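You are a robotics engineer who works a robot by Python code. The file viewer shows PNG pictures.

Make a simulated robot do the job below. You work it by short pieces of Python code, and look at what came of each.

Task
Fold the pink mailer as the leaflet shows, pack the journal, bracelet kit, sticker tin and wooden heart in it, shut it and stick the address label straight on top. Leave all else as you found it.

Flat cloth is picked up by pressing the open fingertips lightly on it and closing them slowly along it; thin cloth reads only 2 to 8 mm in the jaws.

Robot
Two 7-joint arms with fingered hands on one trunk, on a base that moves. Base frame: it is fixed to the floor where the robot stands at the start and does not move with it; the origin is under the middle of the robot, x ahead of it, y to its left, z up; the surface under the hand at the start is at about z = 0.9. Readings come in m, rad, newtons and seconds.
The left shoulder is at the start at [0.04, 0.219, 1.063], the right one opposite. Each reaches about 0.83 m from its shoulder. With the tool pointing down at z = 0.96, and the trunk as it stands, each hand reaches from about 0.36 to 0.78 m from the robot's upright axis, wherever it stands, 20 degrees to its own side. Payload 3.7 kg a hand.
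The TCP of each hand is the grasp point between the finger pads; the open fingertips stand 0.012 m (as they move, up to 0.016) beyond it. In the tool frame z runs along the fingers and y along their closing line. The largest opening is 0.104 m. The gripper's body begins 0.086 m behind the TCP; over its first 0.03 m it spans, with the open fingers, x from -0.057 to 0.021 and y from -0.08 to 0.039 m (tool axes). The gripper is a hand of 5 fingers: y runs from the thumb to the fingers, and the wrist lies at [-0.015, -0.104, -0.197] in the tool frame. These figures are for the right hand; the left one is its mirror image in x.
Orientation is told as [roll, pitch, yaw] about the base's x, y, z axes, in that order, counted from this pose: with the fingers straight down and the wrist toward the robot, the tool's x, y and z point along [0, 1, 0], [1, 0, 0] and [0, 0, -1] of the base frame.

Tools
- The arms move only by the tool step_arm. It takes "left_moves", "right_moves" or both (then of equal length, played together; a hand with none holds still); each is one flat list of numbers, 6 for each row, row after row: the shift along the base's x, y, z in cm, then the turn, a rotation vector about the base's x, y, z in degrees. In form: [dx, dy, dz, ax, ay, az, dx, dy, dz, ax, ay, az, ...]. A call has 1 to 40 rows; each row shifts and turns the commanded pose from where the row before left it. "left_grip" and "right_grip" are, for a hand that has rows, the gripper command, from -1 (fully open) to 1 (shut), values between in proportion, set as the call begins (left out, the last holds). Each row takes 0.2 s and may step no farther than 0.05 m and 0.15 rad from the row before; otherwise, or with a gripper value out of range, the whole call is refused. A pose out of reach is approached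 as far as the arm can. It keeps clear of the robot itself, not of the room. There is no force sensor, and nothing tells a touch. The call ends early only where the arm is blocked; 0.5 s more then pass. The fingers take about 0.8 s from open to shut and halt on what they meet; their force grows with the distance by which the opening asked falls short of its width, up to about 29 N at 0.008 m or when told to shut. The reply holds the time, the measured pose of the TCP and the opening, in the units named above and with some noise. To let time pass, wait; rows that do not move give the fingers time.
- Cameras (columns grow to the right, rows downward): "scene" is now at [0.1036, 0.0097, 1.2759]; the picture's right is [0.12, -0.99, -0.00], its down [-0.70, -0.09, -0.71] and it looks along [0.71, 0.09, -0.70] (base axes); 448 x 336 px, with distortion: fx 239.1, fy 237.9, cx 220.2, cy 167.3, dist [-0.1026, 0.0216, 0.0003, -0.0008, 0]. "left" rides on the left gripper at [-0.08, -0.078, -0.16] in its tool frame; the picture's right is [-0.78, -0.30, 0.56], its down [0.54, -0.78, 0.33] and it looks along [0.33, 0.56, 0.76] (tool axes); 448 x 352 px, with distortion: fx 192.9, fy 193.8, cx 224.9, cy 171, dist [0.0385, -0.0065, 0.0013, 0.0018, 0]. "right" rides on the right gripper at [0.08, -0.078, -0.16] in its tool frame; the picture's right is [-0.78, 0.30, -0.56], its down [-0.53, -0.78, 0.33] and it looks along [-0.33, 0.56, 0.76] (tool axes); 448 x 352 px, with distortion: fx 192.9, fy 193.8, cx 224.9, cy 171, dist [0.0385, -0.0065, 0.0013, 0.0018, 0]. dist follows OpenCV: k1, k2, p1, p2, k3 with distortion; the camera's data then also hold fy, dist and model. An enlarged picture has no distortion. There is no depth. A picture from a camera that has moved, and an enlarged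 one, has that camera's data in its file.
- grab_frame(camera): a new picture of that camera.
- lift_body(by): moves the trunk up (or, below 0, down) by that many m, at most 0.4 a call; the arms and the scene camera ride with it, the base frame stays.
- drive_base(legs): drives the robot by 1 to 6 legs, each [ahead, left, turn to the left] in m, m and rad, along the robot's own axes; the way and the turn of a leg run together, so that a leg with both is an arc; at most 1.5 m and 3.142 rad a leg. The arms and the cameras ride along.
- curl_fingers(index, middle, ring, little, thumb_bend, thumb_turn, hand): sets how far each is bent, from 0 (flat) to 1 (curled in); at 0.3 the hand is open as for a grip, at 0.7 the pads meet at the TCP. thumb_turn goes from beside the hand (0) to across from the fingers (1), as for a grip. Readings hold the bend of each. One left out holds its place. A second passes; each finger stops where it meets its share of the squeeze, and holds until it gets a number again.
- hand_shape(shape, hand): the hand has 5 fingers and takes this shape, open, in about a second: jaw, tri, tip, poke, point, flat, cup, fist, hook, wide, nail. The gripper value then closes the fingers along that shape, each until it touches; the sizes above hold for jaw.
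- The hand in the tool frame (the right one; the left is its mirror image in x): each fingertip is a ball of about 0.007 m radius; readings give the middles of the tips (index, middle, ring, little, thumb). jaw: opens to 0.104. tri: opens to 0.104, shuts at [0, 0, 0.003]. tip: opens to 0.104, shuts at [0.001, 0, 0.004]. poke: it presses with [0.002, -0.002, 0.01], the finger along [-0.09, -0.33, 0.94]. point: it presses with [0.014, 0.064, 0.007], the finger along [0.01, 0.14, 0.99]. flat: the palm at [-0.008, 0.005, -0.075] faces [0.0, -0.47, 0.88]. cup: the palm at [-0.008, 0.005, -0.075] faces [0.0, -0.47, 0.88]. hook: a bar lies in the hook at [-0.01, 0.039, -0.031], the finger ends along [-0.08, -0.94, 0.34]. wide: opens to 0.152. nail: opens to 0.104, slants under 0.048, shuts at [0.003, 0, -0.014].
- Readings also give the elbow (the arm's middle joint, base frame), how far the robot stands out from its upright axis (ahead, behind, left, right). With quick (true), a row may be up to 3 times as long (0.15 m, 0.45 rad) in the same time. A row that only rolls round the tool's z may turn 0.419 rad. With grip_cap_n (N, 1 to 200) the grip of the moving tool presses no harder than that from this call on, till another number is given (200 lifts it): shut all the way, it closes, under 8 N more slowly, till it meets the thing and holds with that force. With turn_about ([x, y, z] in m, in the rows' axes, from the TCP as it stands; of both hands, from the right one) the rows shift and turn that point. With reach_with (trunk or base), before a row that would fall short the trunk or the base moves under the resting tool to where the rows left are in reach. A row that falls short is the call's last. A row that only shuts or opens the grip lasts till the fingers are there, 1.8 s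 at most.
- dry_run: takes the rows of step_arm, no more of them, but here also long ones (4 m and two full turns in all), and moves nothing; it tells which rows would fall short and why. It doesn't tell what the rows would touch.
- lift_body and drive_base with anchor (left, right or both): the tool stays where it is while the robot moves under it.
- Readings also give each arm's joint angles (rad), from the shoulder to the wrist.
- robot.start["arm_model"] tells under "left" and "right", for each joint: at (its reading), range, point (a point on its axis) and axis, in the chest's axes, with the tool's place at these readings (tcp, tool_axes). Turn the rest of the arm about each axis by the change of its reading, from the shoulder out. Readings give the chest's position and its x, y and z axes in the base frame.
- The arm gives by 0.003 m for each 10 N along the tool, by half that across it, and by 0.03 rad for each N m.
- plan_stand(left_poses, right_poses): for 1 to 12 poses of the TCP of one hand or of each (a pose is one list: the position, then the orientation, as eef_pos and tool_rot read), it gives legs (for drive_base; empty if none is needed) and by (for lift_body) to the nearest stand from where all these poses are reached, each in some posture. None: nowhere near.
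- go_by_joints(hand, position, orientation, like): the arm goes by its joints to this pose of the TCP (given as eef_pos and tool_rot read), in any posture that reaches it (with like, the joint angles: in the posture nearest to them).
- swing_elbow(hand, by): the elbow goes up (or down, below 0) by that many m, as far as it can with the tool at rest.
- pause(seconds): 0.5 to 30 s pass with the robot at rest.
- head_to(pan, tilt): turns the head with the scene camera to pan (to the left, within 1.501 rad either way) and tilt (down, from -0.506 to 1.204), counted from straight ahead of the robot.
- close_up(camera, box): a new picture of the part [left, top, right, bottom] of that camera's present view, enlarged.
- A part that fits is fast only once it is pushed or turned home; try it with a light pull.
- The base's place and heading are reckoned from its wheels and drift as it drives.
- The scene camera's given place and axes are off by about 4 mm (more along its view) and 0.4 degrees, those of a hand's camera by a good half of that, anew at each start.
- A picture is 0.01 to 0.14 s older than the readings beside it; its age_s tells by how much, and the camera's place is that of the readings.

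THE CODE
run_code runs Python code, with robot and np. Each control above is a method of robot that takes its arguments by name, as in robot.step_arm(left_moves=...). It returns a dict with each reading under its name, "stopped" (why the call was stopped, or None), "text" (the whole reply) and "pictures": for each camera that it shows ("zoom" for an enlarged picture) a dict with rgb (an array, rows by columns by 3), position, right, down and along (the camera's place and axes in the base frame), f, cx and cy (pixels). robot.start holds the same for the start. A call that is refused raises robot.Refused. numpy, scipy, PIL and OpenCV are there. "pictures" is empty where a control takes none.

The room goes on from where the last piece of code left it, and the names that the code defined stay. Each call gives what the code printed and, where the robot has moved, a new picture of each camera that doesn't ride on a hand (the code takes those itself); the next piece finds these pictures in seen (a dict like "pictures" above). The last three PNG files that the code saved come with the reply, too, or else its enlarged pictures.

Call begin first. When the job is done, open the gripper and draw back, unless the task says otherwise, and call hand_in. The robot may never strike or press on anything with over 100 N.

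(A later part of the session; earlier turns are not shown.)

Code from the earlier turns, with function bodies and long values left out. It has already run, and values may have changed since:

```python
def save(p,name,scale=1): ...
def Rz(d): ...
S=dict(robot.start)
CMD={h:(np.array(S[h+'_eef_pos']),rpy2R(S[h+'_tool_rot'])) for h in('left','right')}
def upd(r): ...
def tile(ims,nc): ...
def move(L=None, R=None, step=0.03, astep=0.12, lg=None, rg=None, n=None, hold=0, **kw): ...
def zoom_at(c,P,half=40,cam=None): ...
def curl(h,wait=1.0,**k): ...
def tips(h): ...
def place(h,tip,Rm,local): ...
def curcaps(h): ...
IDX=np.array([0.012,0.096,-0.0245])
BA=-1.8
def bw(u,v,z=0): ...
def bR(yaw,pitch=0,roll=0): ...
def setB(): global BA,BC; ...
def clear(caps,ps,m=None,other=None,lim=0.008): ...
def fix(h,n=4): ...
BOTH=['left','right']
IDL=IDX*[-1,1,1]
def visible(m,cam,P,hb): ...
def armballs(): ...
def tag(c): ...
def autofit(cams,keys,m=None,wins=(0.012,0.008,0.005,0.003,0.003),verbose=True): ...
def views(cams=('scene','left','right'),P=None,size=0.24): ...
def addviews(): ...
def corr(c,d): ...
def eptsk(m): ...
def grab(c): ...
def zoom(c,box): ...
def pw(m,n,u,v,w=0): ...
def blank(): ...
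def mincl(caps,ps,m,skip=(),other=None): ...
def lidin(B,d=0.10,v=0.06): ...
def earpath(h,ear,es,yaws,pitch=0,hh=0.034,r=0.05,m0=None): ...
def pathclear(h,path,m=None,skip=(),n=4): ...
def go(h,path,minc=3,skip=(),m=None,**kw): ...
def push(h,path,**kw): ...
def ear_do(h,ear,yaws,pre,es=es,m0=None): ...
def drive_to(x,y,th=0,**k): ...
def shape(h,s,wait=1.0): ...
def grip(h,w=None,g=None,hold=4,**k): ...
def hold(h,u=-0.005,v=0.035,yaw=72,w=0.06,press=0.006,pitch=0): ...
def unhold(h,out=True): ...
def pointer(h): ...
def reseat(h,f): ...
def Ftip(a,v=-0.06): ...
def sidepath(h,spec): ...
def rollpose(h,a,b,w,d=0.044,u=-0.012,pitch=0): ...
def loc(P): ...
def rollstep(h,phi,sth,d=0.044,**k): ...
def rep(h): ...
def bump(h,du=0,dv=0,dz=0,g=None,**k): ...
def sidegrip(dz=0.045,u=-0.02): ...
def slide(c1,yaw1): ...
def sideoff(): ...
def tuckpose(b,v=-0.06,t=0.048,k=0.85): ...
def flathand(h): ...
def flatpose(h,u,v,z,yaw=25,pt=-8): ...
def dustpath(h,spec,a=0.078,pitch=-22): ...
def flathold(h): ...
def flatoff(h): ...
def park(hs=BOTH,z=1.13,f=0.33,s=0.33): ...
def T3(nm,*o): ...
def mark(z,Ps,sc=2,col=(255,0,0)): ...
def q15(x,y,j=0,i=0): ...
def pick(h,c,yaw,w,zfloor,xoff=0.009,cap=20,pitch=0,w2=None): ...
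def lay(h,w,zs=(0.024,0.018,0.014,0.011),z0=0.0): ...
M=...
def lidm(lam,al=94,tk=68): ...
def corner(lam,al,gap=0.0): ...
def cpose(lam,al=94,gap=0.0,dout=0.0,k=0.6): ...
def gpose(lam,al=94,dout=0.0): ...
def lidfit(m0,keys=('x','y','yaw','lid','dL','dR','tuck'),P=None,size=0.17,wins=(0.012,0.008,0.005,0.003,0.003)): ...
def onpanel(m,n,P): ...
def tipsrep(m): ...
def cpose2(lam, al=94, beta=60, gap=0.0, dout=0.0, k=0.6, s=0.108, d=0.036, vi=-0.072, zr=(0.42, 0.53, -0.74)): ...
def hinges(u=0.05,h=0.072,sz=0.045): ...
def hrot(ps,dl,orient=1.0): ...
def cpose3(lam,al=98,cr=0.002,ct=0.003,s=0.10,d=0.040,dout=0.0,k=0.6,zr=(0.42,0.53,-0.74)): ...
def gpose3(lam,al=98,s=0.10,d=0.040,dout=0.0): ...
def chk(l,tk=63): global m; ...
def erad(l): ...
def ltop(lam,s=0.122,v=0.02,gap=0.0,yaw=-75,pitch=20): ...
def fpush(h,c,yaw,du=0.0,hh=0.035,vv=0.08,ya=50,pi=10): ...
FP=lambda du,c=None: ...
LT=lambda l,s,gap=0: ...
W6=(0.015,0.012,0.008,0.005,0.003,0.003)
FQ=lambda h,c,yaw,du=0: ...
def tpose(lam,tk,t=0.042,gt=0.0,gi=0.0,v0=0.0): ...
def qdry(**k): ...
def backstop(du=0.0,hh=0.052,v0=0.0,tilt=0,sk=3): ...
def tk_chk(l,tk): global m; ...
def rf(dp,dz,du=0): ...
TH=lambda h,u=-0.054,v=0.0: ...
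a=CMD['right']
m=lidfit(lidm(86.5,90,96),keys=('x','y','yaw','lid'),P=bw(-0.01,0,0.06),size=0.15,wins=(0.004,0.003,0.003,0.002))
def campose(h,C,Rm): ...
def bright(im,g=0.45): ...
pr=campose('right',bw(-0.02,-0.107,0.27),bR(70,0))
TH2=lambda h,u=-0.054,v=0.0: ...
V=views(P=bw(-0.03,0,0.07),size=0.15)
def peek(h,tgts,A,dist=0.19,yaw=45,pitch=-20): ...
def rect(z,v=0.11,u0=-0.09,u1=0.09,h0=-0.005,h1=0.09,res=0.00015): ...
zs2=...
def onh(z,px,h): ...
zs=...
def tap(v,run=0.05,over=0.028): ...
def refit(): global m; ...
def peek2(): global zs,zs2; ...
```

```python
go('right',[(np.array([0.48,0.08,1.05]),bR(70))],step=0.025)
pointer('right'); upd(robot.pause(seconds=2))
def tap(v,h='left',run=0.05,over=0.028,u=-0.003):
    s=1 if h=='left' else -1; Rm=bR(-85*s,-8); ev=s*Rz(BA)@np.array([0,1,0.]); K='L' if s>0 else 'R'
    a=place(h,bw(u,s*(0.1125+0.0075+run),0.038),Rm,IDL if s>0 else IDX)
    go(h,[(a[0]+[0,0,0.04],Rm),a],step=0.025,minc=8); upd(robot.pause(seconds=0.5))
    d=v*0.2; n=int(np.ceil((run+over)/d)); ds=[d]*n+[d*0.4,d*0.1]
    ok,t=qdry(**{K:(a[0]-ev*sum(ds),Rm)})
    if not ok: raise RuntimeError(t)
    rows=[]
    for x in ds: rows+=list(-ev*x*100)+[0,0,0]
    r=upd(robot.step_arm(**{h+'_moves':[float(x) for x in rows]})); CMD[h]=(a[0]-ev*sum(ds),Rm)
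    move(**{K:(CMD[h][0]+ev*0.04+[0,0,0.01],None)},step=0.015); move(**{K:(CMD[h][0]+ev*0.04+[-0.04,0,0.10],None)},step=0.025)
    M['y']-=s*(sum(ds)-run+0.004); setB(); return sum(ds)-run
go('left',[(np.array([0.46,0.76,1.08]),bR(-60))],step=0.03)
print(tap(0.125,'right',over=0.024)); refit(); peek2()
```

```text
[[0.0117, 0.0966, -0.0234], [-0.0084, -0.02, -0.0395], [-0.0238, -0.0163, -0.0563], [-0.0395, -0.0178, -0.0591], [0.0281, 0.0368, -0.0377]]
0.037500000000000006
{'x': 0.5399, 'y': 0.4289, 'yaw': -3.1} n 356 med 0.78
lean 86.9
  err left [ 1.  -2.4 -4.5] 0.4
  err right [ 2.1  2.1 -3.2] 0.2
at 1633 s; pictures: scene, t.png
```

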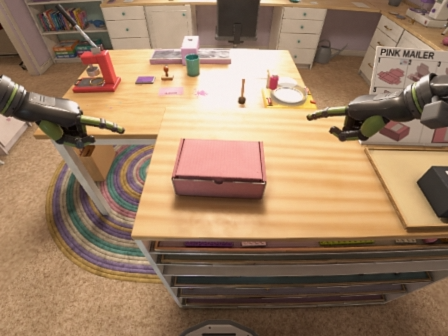

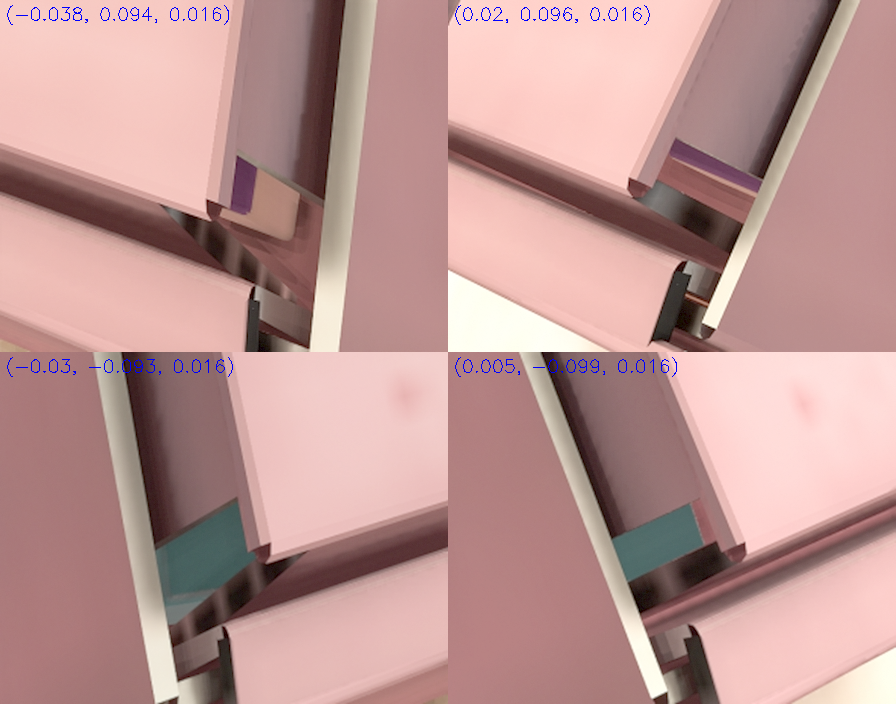

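```python
shape('left','jaw'); upd(robot.pause(seconds=2))
TLh=curl('left',index=0.43,middle=0.43,ring=0.43,little=0.43,thumb_bend=0.43,thumb_turn=1,wait=2.0); print(TLh[[0,4]])
bs=backstop(0.001); b=backstop(0.013)
pl=[(b[0]+[-0.12,0.24,0.12],b[1]),(b[0]+[-0.01,0.17,0.05],b[1]),(b[0]+[0.0,0,0.03],b[1]),b]
go('left',pl,step=0.025); push('left',[bs],step=0.004)
NP=lambda du,h: place('right',bw(-0.0765+du,0.0,h),bR(22,-8),IDX)
a=NP(-0.015,0.072)
pr=[(a[0]+[0.0,-0.12,0.08],bR(35,-5)),(a[0]+[-0.005,0,0.03],a[1]),a]
print(pathclear('right',pr),qdry(R=pr+[NP(0.008,0.068),NP(0.008,0.082)]))
go('right',pr,step=0.02); fix(['right'],3); move(R=NP(-0.006,0.0685),step=0.004)
V=views(('scene','right'),P=bw(-0.07,0,0.07),size=0.05); save(tile([z['rgb'] for z in V],2),'t.png',1.5); print(loc(tips('right')[0]))
```

```text
[[-0.0051  0.0416  0.0045]
 [ 0.0001 -0.0433  0.0025]]
Traceback (most recent call last):
  File "code206", line 5, in <module>
    go('left',pl,step=0.025); push('left',[bs],step=0.004)
    ~~^^^^^^^^^^^^^^^^^^^^^^
  File "code65", line 20, in go
    if not ok: raise RuntimeError(buf.getvalue())
               ^^^^^^^^^^^^^^^^^^^^^^^^^^^^^^^^^^
RuntimeError: left hand would fall short: row 3, 4 (row 3: the arm is stretched; short by 0.021 m and 0.0 rad; no clear posture reaches the last pose from here; it does with the base 0.1 m ahead and 0.0 to the left; it does with the tool turned by [-0.017, -0.262, 0.0] rad about the base axes; with reach_with the robot looks for a place from which the rows are in reach)
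at 1640 s; pictures: scene
```

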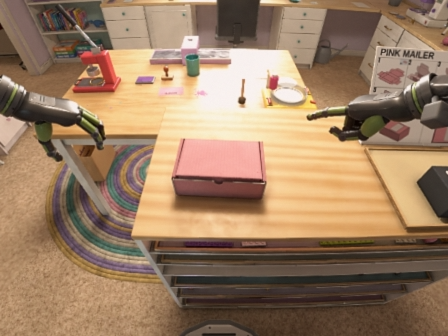

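```python
bs=backstop(0.0025,0.055,0.015,-7); b=backstop(0.013,0.055,0.015,-7); print(clear(curcaps('left'),bs,M,lim=0.006))
pl=[(b[0]+[-0.12,0.24,0.12],b[1]),(b[0]+[-0.01,0.17,0.05],b[1]),(b[0]+[0.0,0,0.03],b[1]),b]
go('left',pl,step=0.025); push('left',[bs],step=0.004)
NP=lambda du,h: place('right',bw(-0.0765+du,0.0,h),bR(22,-8),IDX)
a=NP(-0.015,0.072)
pr=[(a[0]+[0.0,-0.12,0.08],bR(35,-5)),(a[0]+[-0.005,0,0.03],a[1]),a]
print(pathclear('right',pr),qdry(R=pr+[NP(0.008,0.068),NP(0.008,0.082)]))
go('right',pr,step=0.02); fix(['right'],3); move(R=NP(-0.006,0.0685),step=0.004)
V=views(('scene','right'),P=bw(-0.07,0,0.07),size=0.05); save(tile([z['rgb'] for z in V],2),'t.png',1.5); print(loc(tips('right')[0]))
```

```text
{'B:th': 0, 'B:t4': 0, 'B:t0': 0, 'B:f0': -1, 'lid:th': 0, 'lid:t4': 1, 'lid:t0': 1, 'lid:f0': 0}
(10, 'F:t0', 2) (False, 'right hand would fall short: row 1, 2 (row 1: joint 4 at its end (1 is at the shoulder); short by 0.009 m and 0.017 rad; another posture of the arm reaches the ')
Traceback (most recent call last):
  File "code207", line 8, in <module>
    go('right',pr,step=0.02); fix(['right'],3); move(R=NP(-0.006,0.0685),step=0.004)
    ~~^^^^^^^^^^^^^^^^^^^^^^
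  File "code65", line 20, in go
    if not ok: raise RuntimeError(buf.getvalue())
               ^^^^^^^^^^^^^^^^^^^^^^^^^^^^^^^^^^
RuntimeError: right hand would fall short: row 1, 2 (row 1: joint 4 at its end (1 is at the shoulder); short by 0.009 m and 0.017 rad; another posture of the arm reaches the last pose; with reach_with the robot looks for a place from which the rows are in reach)
at 1647 s; pictures: scene
```

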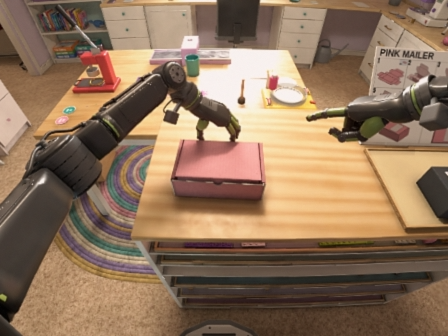

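```python
NP=lambda du,h: place('right',bw(-0.0765+du,0.0,h),bR(36,0),IDX)
a=NP(-0.013,0.072)
pr=[(a[0]+[0.04,-0.12,0.07],bR(45,0)),(a[0]+[0.005,0,0.03],a[1]),a]
print(pathclear('right',pr),qdry(R=pr+[NP(0.008,0.068),NP(0.008,0.082)]),clear(curcaps('right'),NP(0,0.07),M,lim=0.008))
go('right',pr,step=0.02); fix(['right'],3); move(R=NP(-0.006,0.0695),step=0.004)
V=views(('scene','right'),P=bw(-0.07,0,0.07),size=0.05); save(tile([z['rgb'] for z in V],2),'t.png',1.5); print(loc(tips('right')[0]))
```

```text
(8, 'F:t0', 2) (True, 'every row is in reach\n') {'F:t0': -5, 'F:f0': 7, 'lid:t0': 2, 'lid:f0': 5, 'tuck:t0': -3, 'tuck:f0': 5}
fix right [ 1.4  1.6 -0.5]
[-0.0815 -0.0013  0.0674]
at 1653 s; pictures: scene, t.png
```

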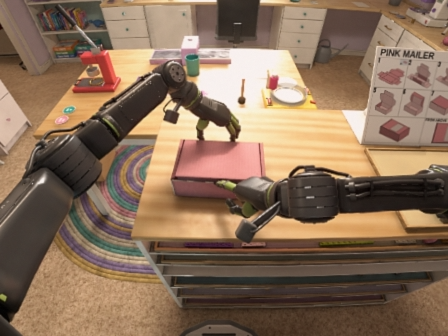

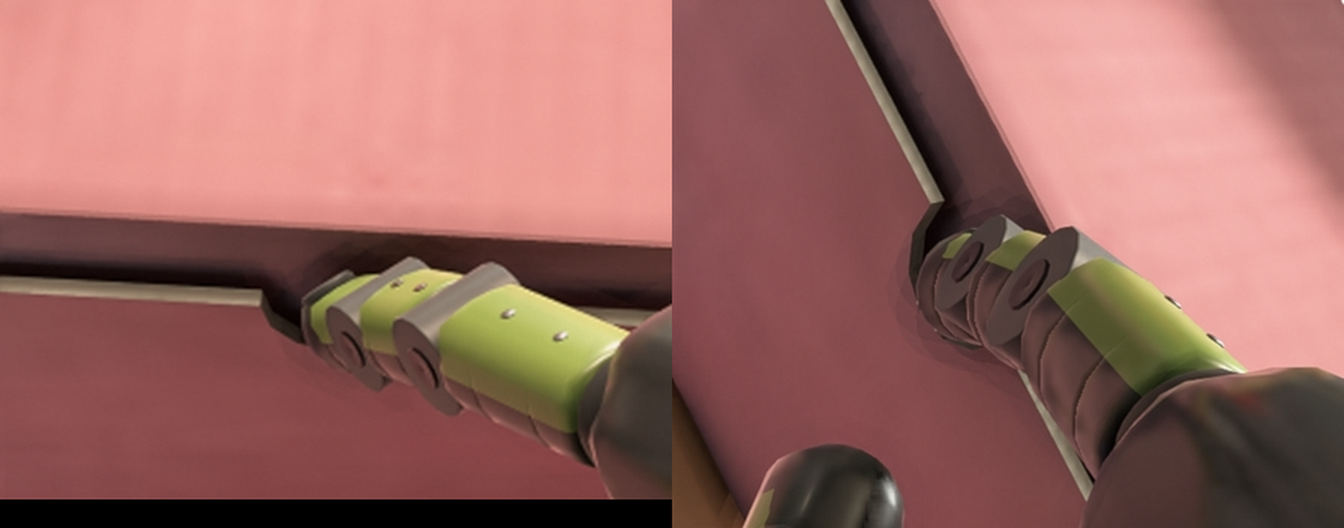

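```python
NP=lambda du,h: place('right',bw(-0.0765+du,0.002,h),bR(36,0),IDX)
move(R=[NP(-0.004,0.072),NP(0.010,0.072)],step=0.003); upd(robot.pause(seconds=0.5)); print(loc(tips('right')[0]),S['right_fingertips'][0])
z1=zoom_at('right',bw(-0.07,0.03,0.07),40)
move(R=NP(0.011,0.082),step=0.002); upd(robot.pause(seconds=0.5)); print(loc(tips('right')[0]),S['right_fingertips'][0])
z2=zoom_at('right',bw(-0.07,0.03,0.07),40)
move(R=NP(-0.015,0.082),step=0.004); upd(robot.pause(seconds=0.5))
z3=zoom_at('right',bw(-0.07,0.03,0.07),40); z4=zoom_at('scene',bw(-0.05,0.07,0.07),35)
save(tile([z1['rgb'],z2['rgb'],z3['rgb'],z4['rgb']],2),'t.png',1.3)
```

```text
err right [-5.3  1.2 -0.6] 1.9
[-0.073   0.0059  0.0726] [0.0114, 0.0982, -0.0262]
  err right [-4.8  0.3 -3.2] 1.7
[-0.0715  0.0025  0.0801] [0.0124, 0.0959, -0.0237]
at 1660 s; pictures: scene, t.png
```

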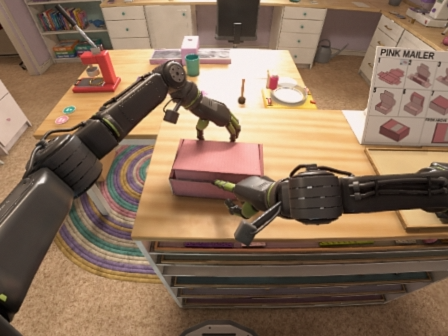

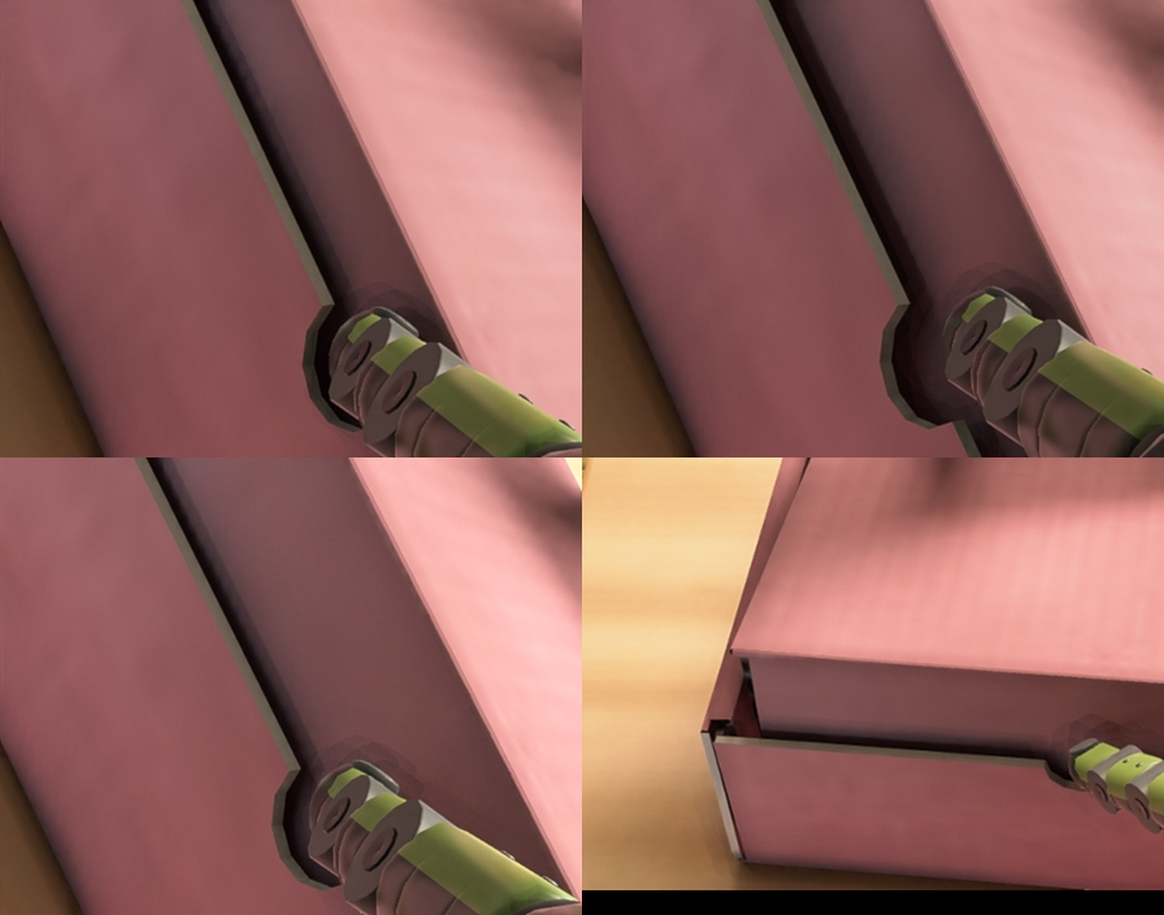

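```python
move(R=[(CMD['right'][0]+[-0.005,-0.02,0.02],None),(CMD['right'][0]+[0.04,-0.15,0.09],bR(45))],step=0.02)
move(L=[(CMD['left'][0]+[0.008,0,0.04],None),(CMD['left'][0]+[-0.05,0.17,0.08],None),(np.array([0.47,0.75,1.05]),bR(-70))],step=0.025)
M['lid']=lidm(77)['lid']; M['tuck']=102
m=lidfit(dict(M),keys=('x','y','yaw','lid','tuck'),P=bw(-0.01,0,0.07),size=0.16,wins=W6); M.update({k:m[k] for k in('x','y','yaw','lid')}); setB()
pointer('left'); upd(robot.pause(seconds=2))
```

```text
{'x': 0.5365, 'y': 0.4322, 'yaw': -5.1, 'lid': 75.1, 'tuck': 103.7} n 371 med 0.35
lean 77.4
[[-0.0119, 0.0967, -0.0244], [0.0085, -0.0193, -0.04], [0.0224, -0.0216, -0.0502], [0.0406, -0.0219, -0.0492], [-0.0334, 0.038, -0.0416]]
at 1675 s; pictures: scene, t.png
```

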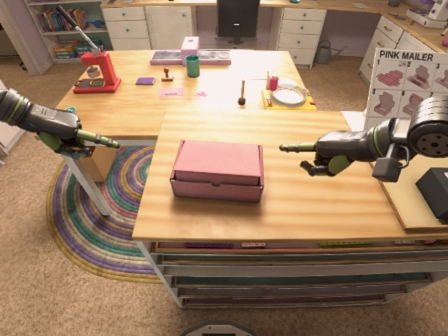

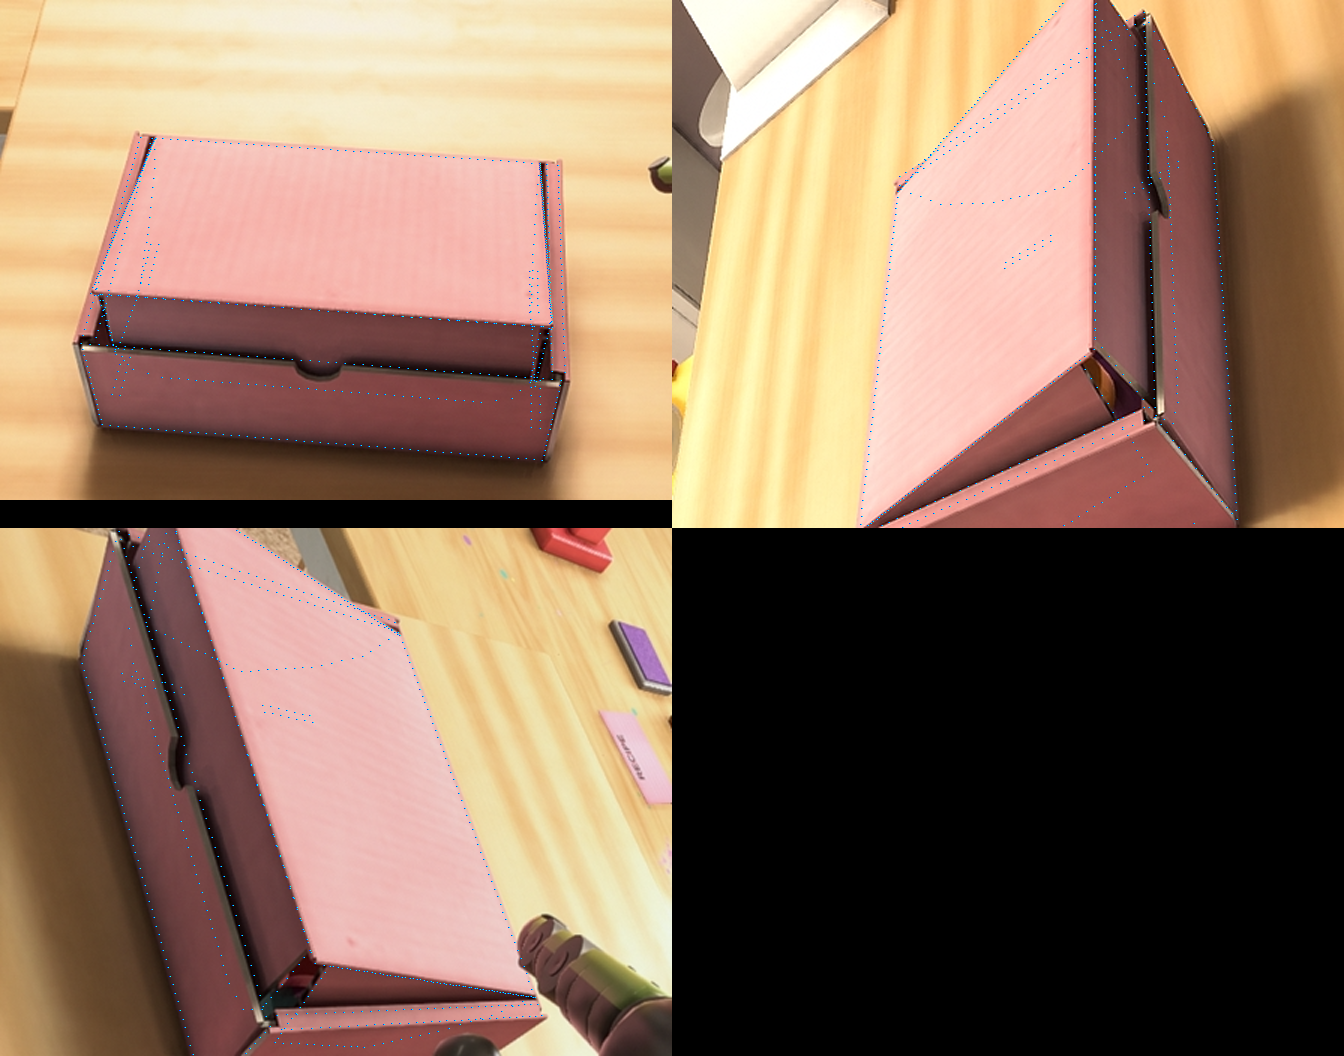

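```python
go('right',[(np.array([0.44,0.08,1.08]),bR(50))],step=0.03)
print(tap(0.125,'left',over=0.024)); refit(); peek2()
```

```text
0.037500000000000006
{'x': 0.5348, 'y': 0.3884, 'yaw': -5.0} n 382 med 0.46
lean 77.4
  err left [ 2.7 -2.3 -3.5] 0.3
at 1700 s; pictures: scene, t.png
```

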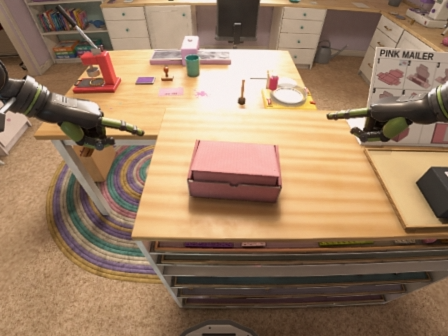

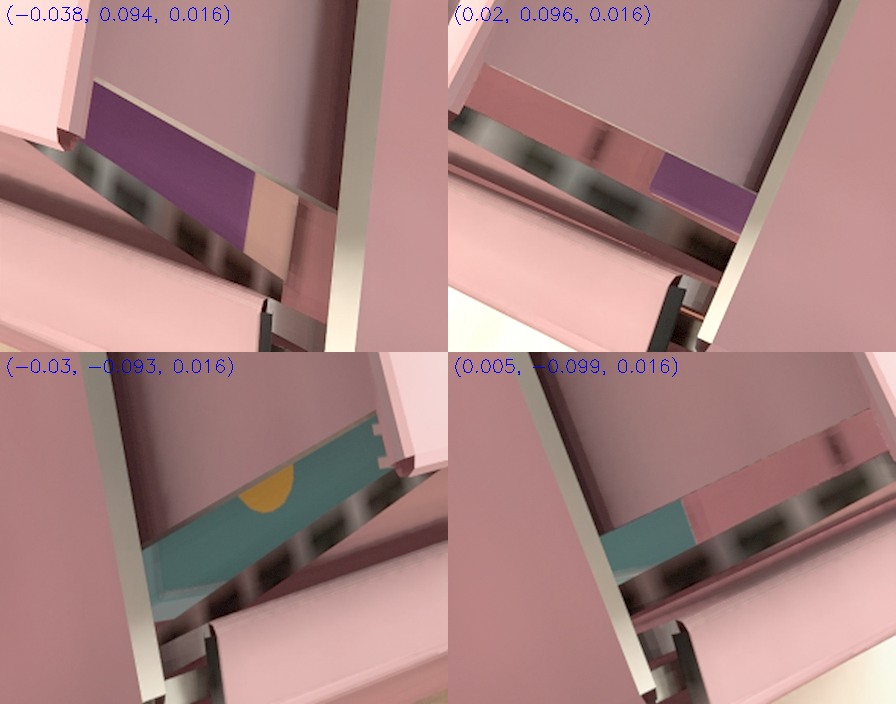

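```python
print('journal rear corner',onh(zs[1],(651-448,190),0.016).round(4),'rim corner',onh(zs[1],(678-448,277),0.071).round(4))
print('kit front-right top corner',onh(zs2[0],(160,597-352),0.0145).round(4),' rim corner',onh(zs2[0],(212,625-352),0.071).round(4))
print('kit rear edge',onh(zs2[1],(696-448,544-352),0.0145).round(4),'side',onh(zs2[1],(630-448,572-352),0.0145).round(4),' rim corner',onh(zs2[1],(680-448,622-352),0.071).round(4))
o2,zs2=peek('right',[(-0.025,-0.099,0.016),(0.0,-0.102,0.016),(0.012,-0.104,0.016),(0.012,-0.106,0.016)],(-0.069,-0.1,0.078),dist=0.25,yaw=62,pitch=-25)
go('right',[(CMD['right'][0]+[0,-0.06,0.05],None),(np.array([0.45,M['y']-0.26,1.10]),bR(45))],step=0.03)
save(tile(o2,2),'t.png',1.4)
```

```text
journal rear corner [0.0247 0.0985 0.016 ] rim corner [-0.0732  0.107   0.071 ]
kit front-right top corner [-0.0386 -0.0966  0.0145]  rim corner [-0.071  -0.1063  0.071 ]
kit rear edge [ 0.0098 -0.1     0.0145] side [-0.0053 -0.1     0.0145]  rim corner [-0.0717 -0.1059  0.071 ]
at 1711 s; pictures: scene, t.png
```

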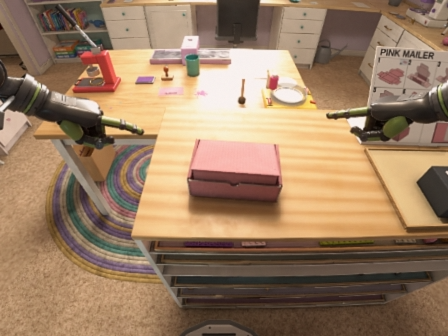

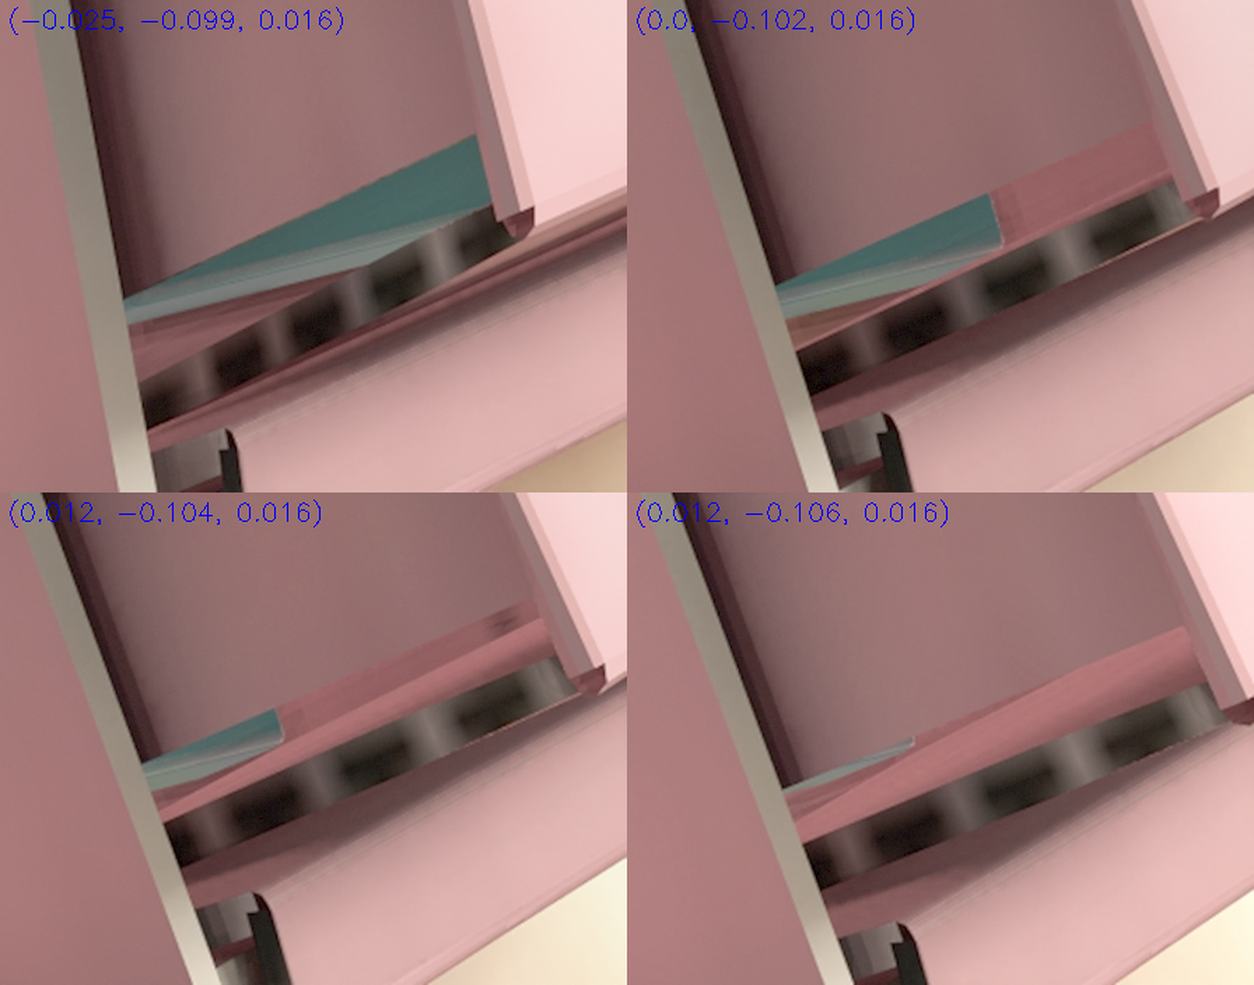

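```python
go('right',[(np.array([0.42,0.04,1.10]),bR(50))],step=0.03)
print(tap(0.24,'left',run=0.10,over=0.04))
refit()
```

```text
err left [ 2.   0.2 -3.9] 0.2
0.068
{'x': 0.5282, 'y': 0.3116, 'yaw': -4.8} n 396 med 0.57
lean 77.4
at 1719 s; pictures: scene, t.png
```

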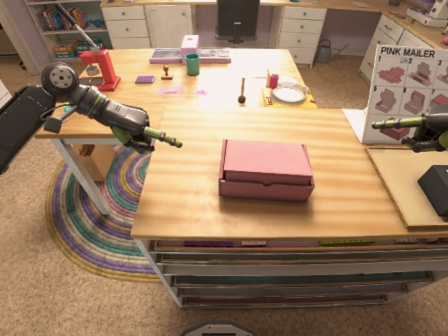

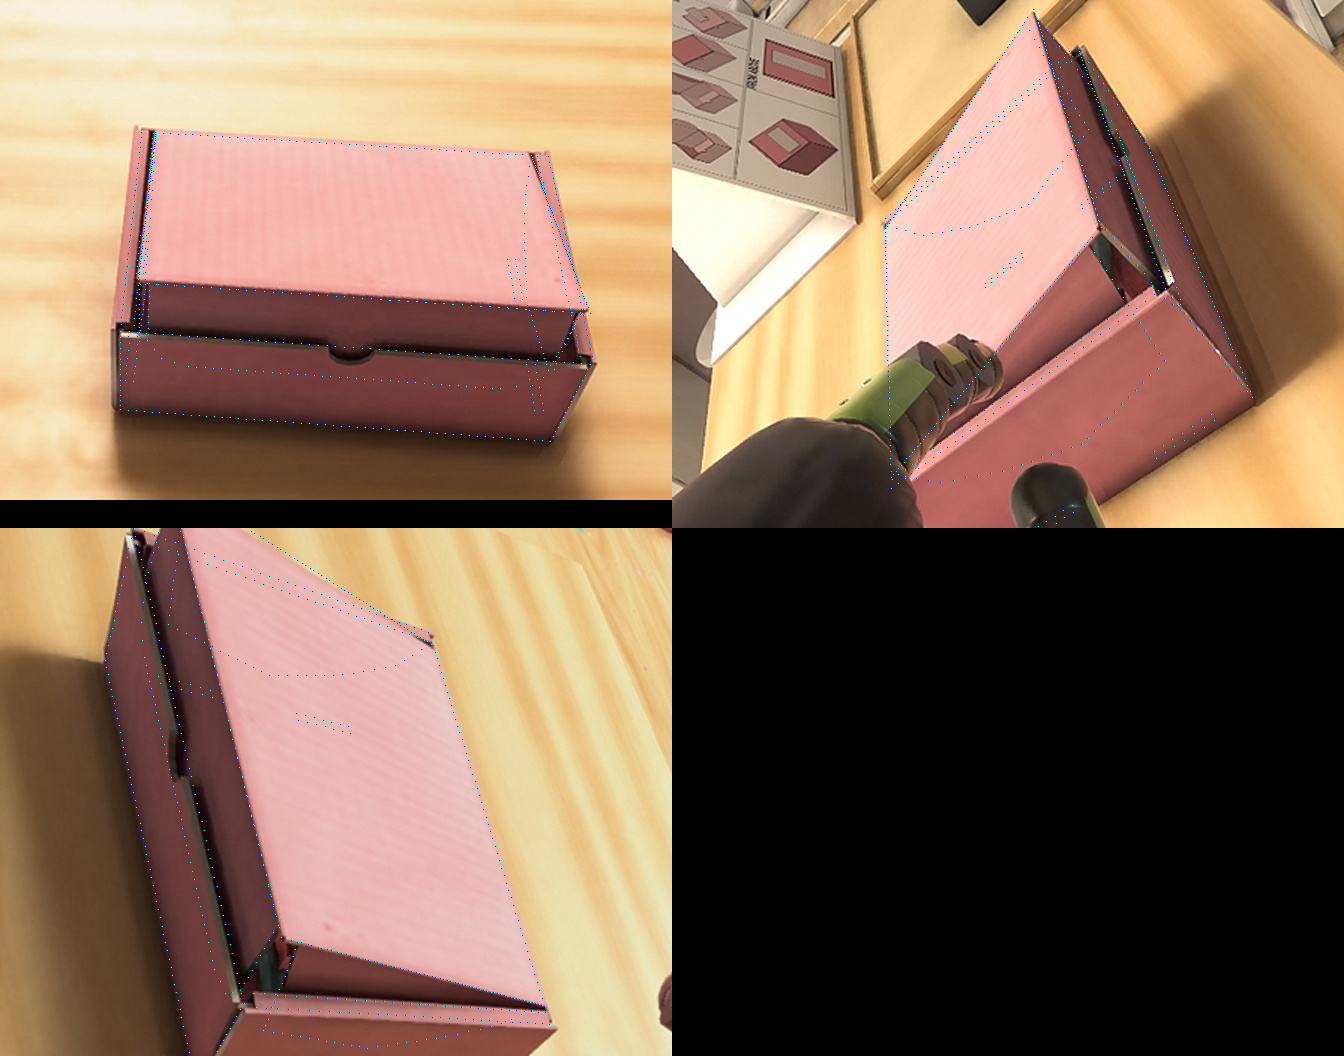

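```python
go('left',[(np.array([0.46,0.74,1.08]),bR(-60))],step=0.03)
print(tap(0.125,'right',over=0.024)); refit()
print(tap(0.125,'right',over=0.024)); refit(); peek2()
```

```text
0.037500000000000006
{'x': 0.5327, 'y': 0.358, 'yaw': -5.2} n 395 med 0.52
lean 77.4
0.037500000000000006
{'x': 0.5368, 'y': 0.4012, 'yaw': -5.7} n 400 med 0.55
lean 77.4
  err left [ 1.6 -0.2 -5.3] 0.3
  err left [ 2.8  0.5 -3.2] 0.3
  err left [ 0.5  1.8 -4.7] 0.2
at 1752 s; pictures: scene, t.png
```

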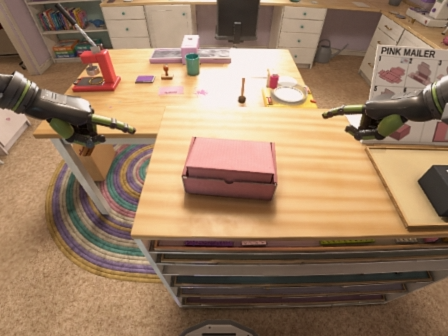

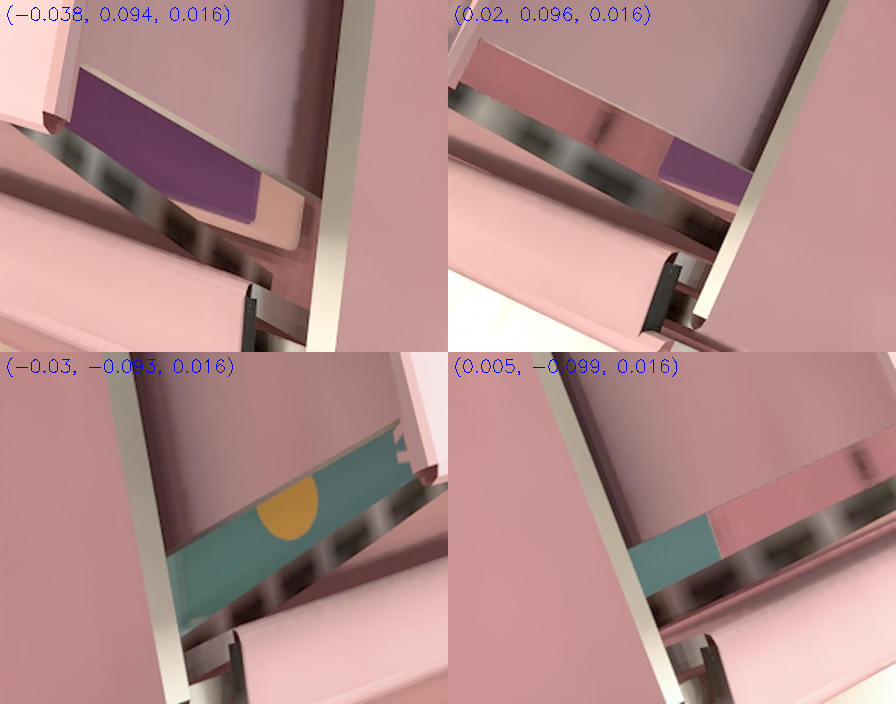

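```python
def kitpeek():
    global zs2
    o2,zs2=peek('right',[(-0.03,-0.093,0.016),(0.0,-0.102,0.016)],(-0.069,-0.1,0.076),dist=0.25,yaw=62,pitch=-25)
    go('right',[(CMD['right'][0]+[0,-0.06,0.05],None),(np.array([0.45,M['y']-0.26,1.10]),bR(45))],step=0.03)
    return o2
o0=kitpeek(); zk0=zs2
go('right',[(np.array([0.42,0.04,1.10]),bR(50))],step=0.03)
print(tap(0.245,'left',run=0.10,over=0.04)); refit()
o1=kitpeek(); zk1=zs2
save(tile(o0+o1,2),'t.png',1.3)
```

```text
err left [ 1.3  0.4 -4.5] 0.4
0.07150000000000001
{'x': 0.5306, 'y': 0.3241, 'yaw': -4.6} n 400 med 0.46
lean 77.4
at 1776 s; pictures: scene, t.png
```

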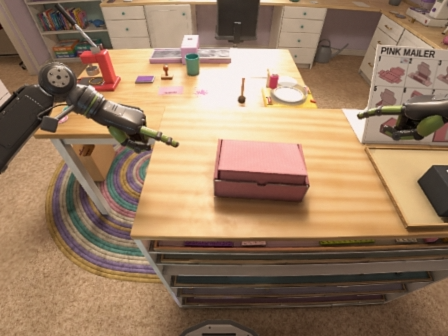

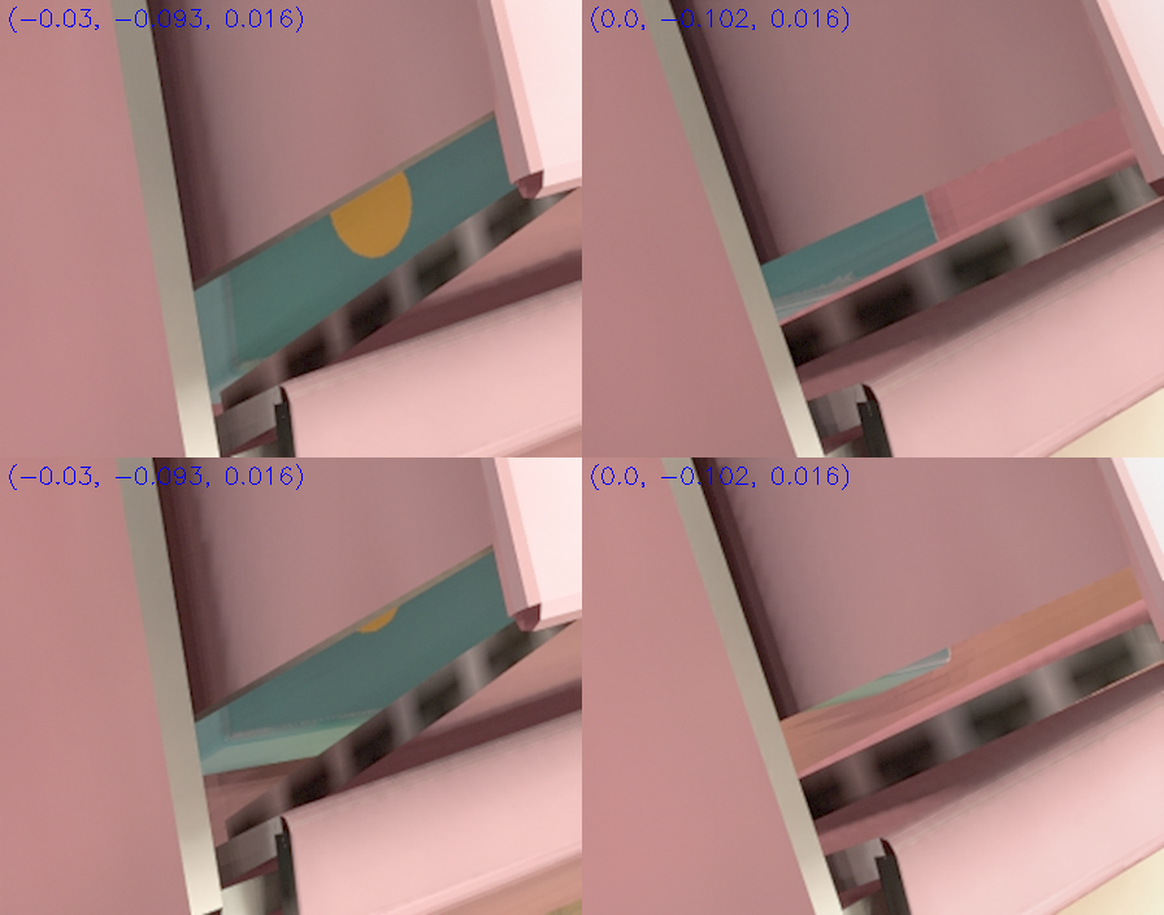

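```python
move(L=(np.array([0.44,0.70,1.10]),bR(-55)),R=(np.array([0.42,0.12,1.13]),bR(50)),step=0.03)
upd(robot.drive_base(legs=[[-0.01,-0.13,0]])); fix(BOTH,3); print(S['robot x, y, heading']); refit()
print(tap(0.20,'left',run=0.09,over=0.03)); refit()
def peek3():
    global zs,zs2
    o1,zs=peek('left',[(-0.038,0.097,0.016),(0.015,0.101,0.016)],(-0.069,0.1,0.076),dist=0.25,yaw=62,pitch=-25)
    go('left',[(CMD['left'][0]+[0,0.08,0.04],None),(np.array([0.46,M['y']+0.32,1.08]),bR(-60))],step=0.03)
    o2,zs2=peek('right',[(-0.03,-0.093,0.016),(0.0,-0.098,0.016)],(-0.069,-0.1,0.076),dist=0.25,yaw=62,pitch=-25)
    go('right',[(CMD['right'][0]+[0,-0.06,0.05],None),(np.array([0.45,M['y']-0.26,1.10]),bR(45))],step=0.03)
    save(tile(o1+o2,2),'t.png')
peek3()
```

```text
err left [ 0.7 -0.7 -4.1] 0.3
fix left [ -10.8 -130.2   -5. ]
fix right [ -10.4 -130.5    3. ]
[0.0007, 0.3005, 0.003]
{'x': 0.5307, 'y': 0.3216, 'yaw': -4.7} n 401 med 0.62
lean 77.4
  err left [ 2.3 -2.1 -3. ] 0.2
0.050000000000000044
{'x': 0.5259, 'y': 0.2661, 'yaw': -4.3} n 398 med 0.62
lean 77.4
  err right [ 2.3 -1.3 -3.5] 0.3
at 1806 s; pictures: scene, t.png
```

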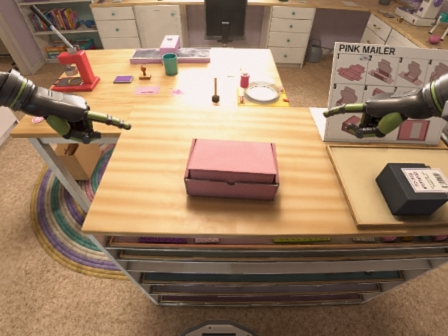

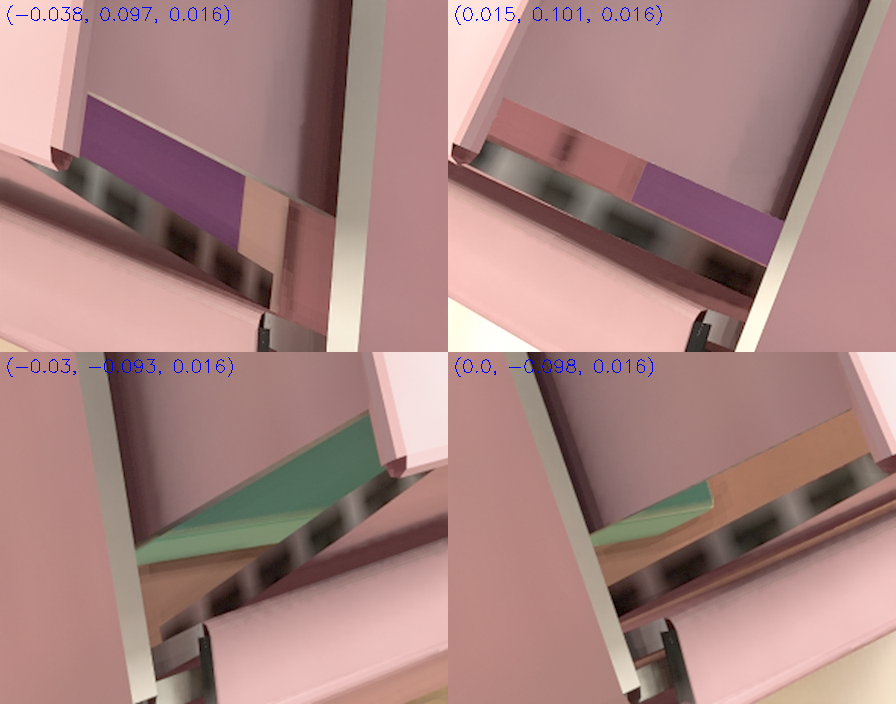

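```python
print('kit rear corner',onh(zs2[1],(712-448,506-352),0.0145).round(4),'rim',onh(zs2[1],(668-448,620-352),0.071).round(4))
print('kit edge',onh(zs2[0],(180,527-352),0.0145).round(4),onh(zs2[0],(330,508-352),0.0145).round(4),'rim',onh(zs2[0],(205,625-352),0.071).round(4))
o1,zz=peek('left',[(-0.04,0.0,0.014),(-0.035,-0.02,0.014),(-0.02,-0.012,0.014)],(-0.060,0.1045,0.080),dist=0.22,yaw=75,pitch=-15)
go('left',[(CMD['left'][0]+[0,0.03,0.05],None),(np.array([0.46,M['y']+0.32,1.08]),bR(-60))],step=0.03)
save(tile(o1,3),'t.png')
```

```text
kit rear corner [ 0.0106 -0.096   0.0145] rim [-0.0689 -0.1054  0.071 ]
kit edge [-0.0346 -0.0907  0.0145] [-0.0139 -0.0934  0.0145] rim [-0.0697 -0.1059  0.071 ]
(-0.02, -0.012, 0.014) clearance (6, 'lid:t0', 0)
at 1812 s; pictures: scene, t.png
```

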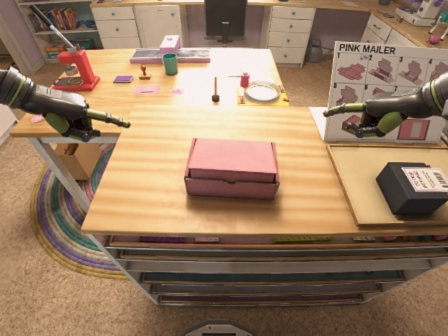

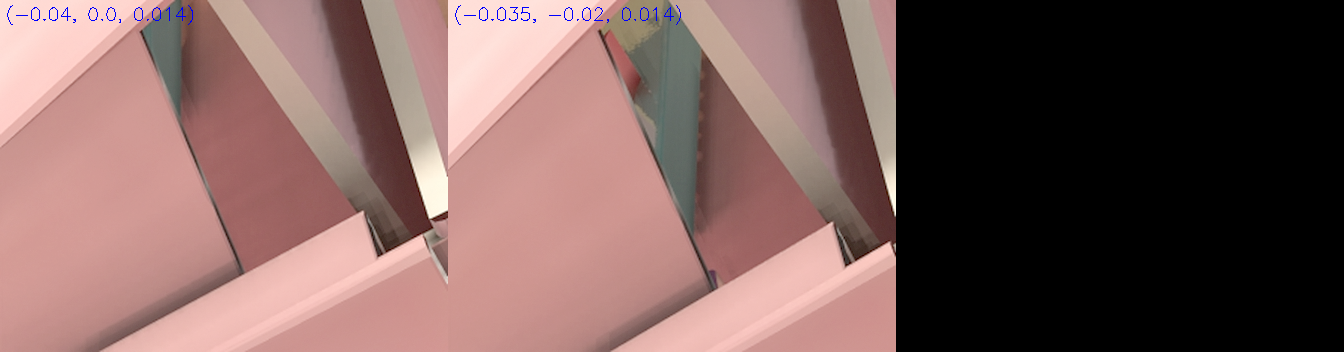

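```python
z=zz[1]
print('kit bottom front edge',onh(z,(696-448,232),0.003).round(4),onh(z,(700-448,40),0.003).round(4),'top',onh(z,(660-448,150),0.0145).round(4),onh(z,(668-448,40),0.0145).round(4),'journal',onh(z,(712-448,272),0.016).round(4),'rim',onh(z,(833-448,223),0.071).round(4))
o1,zz=peek('left',[(-0.024,-0.005,0.014),(-0.012,-0.012,0.014)],(-0.060,0.1045,0.080),dist=0.26,yaw=75,pitch=-15)
go('left',[(CMD['left'][0]+[0,0.03,0.05],None),(np.array([0.46,M['y']+0.32,1.08]),bR(-60))],step=0.03)
o2,zz2=peek('right',[(-0.028,-0.005,0.014),(-0.015,-0.005,0.014)],(-0.060,-0.1045,0.080),dist=0.26,yaw=75,pitch=-15)
go('right',[(CMD['right'][0]+[0,-0.02,0.06],None),(np.array([0.45,M['y']-0.26,1.10]),bR(45))],step=0.03)
save(tile(o1+o2,2),'t.png',1.3)
```

```text
kit bottom front edge [-0.0323 -0.0209  0.003 ] [-0.0379 -0.0748  0.003 ] top [-0.0329 -0.0275  0.0145] [-0.0367 -0.0574  0.0145] journal [-0.0386  0.0136  0.016 ] rim [-0.0704  0.1094  0.071 ]
at 1824 s; pictures: scene, t.png
```

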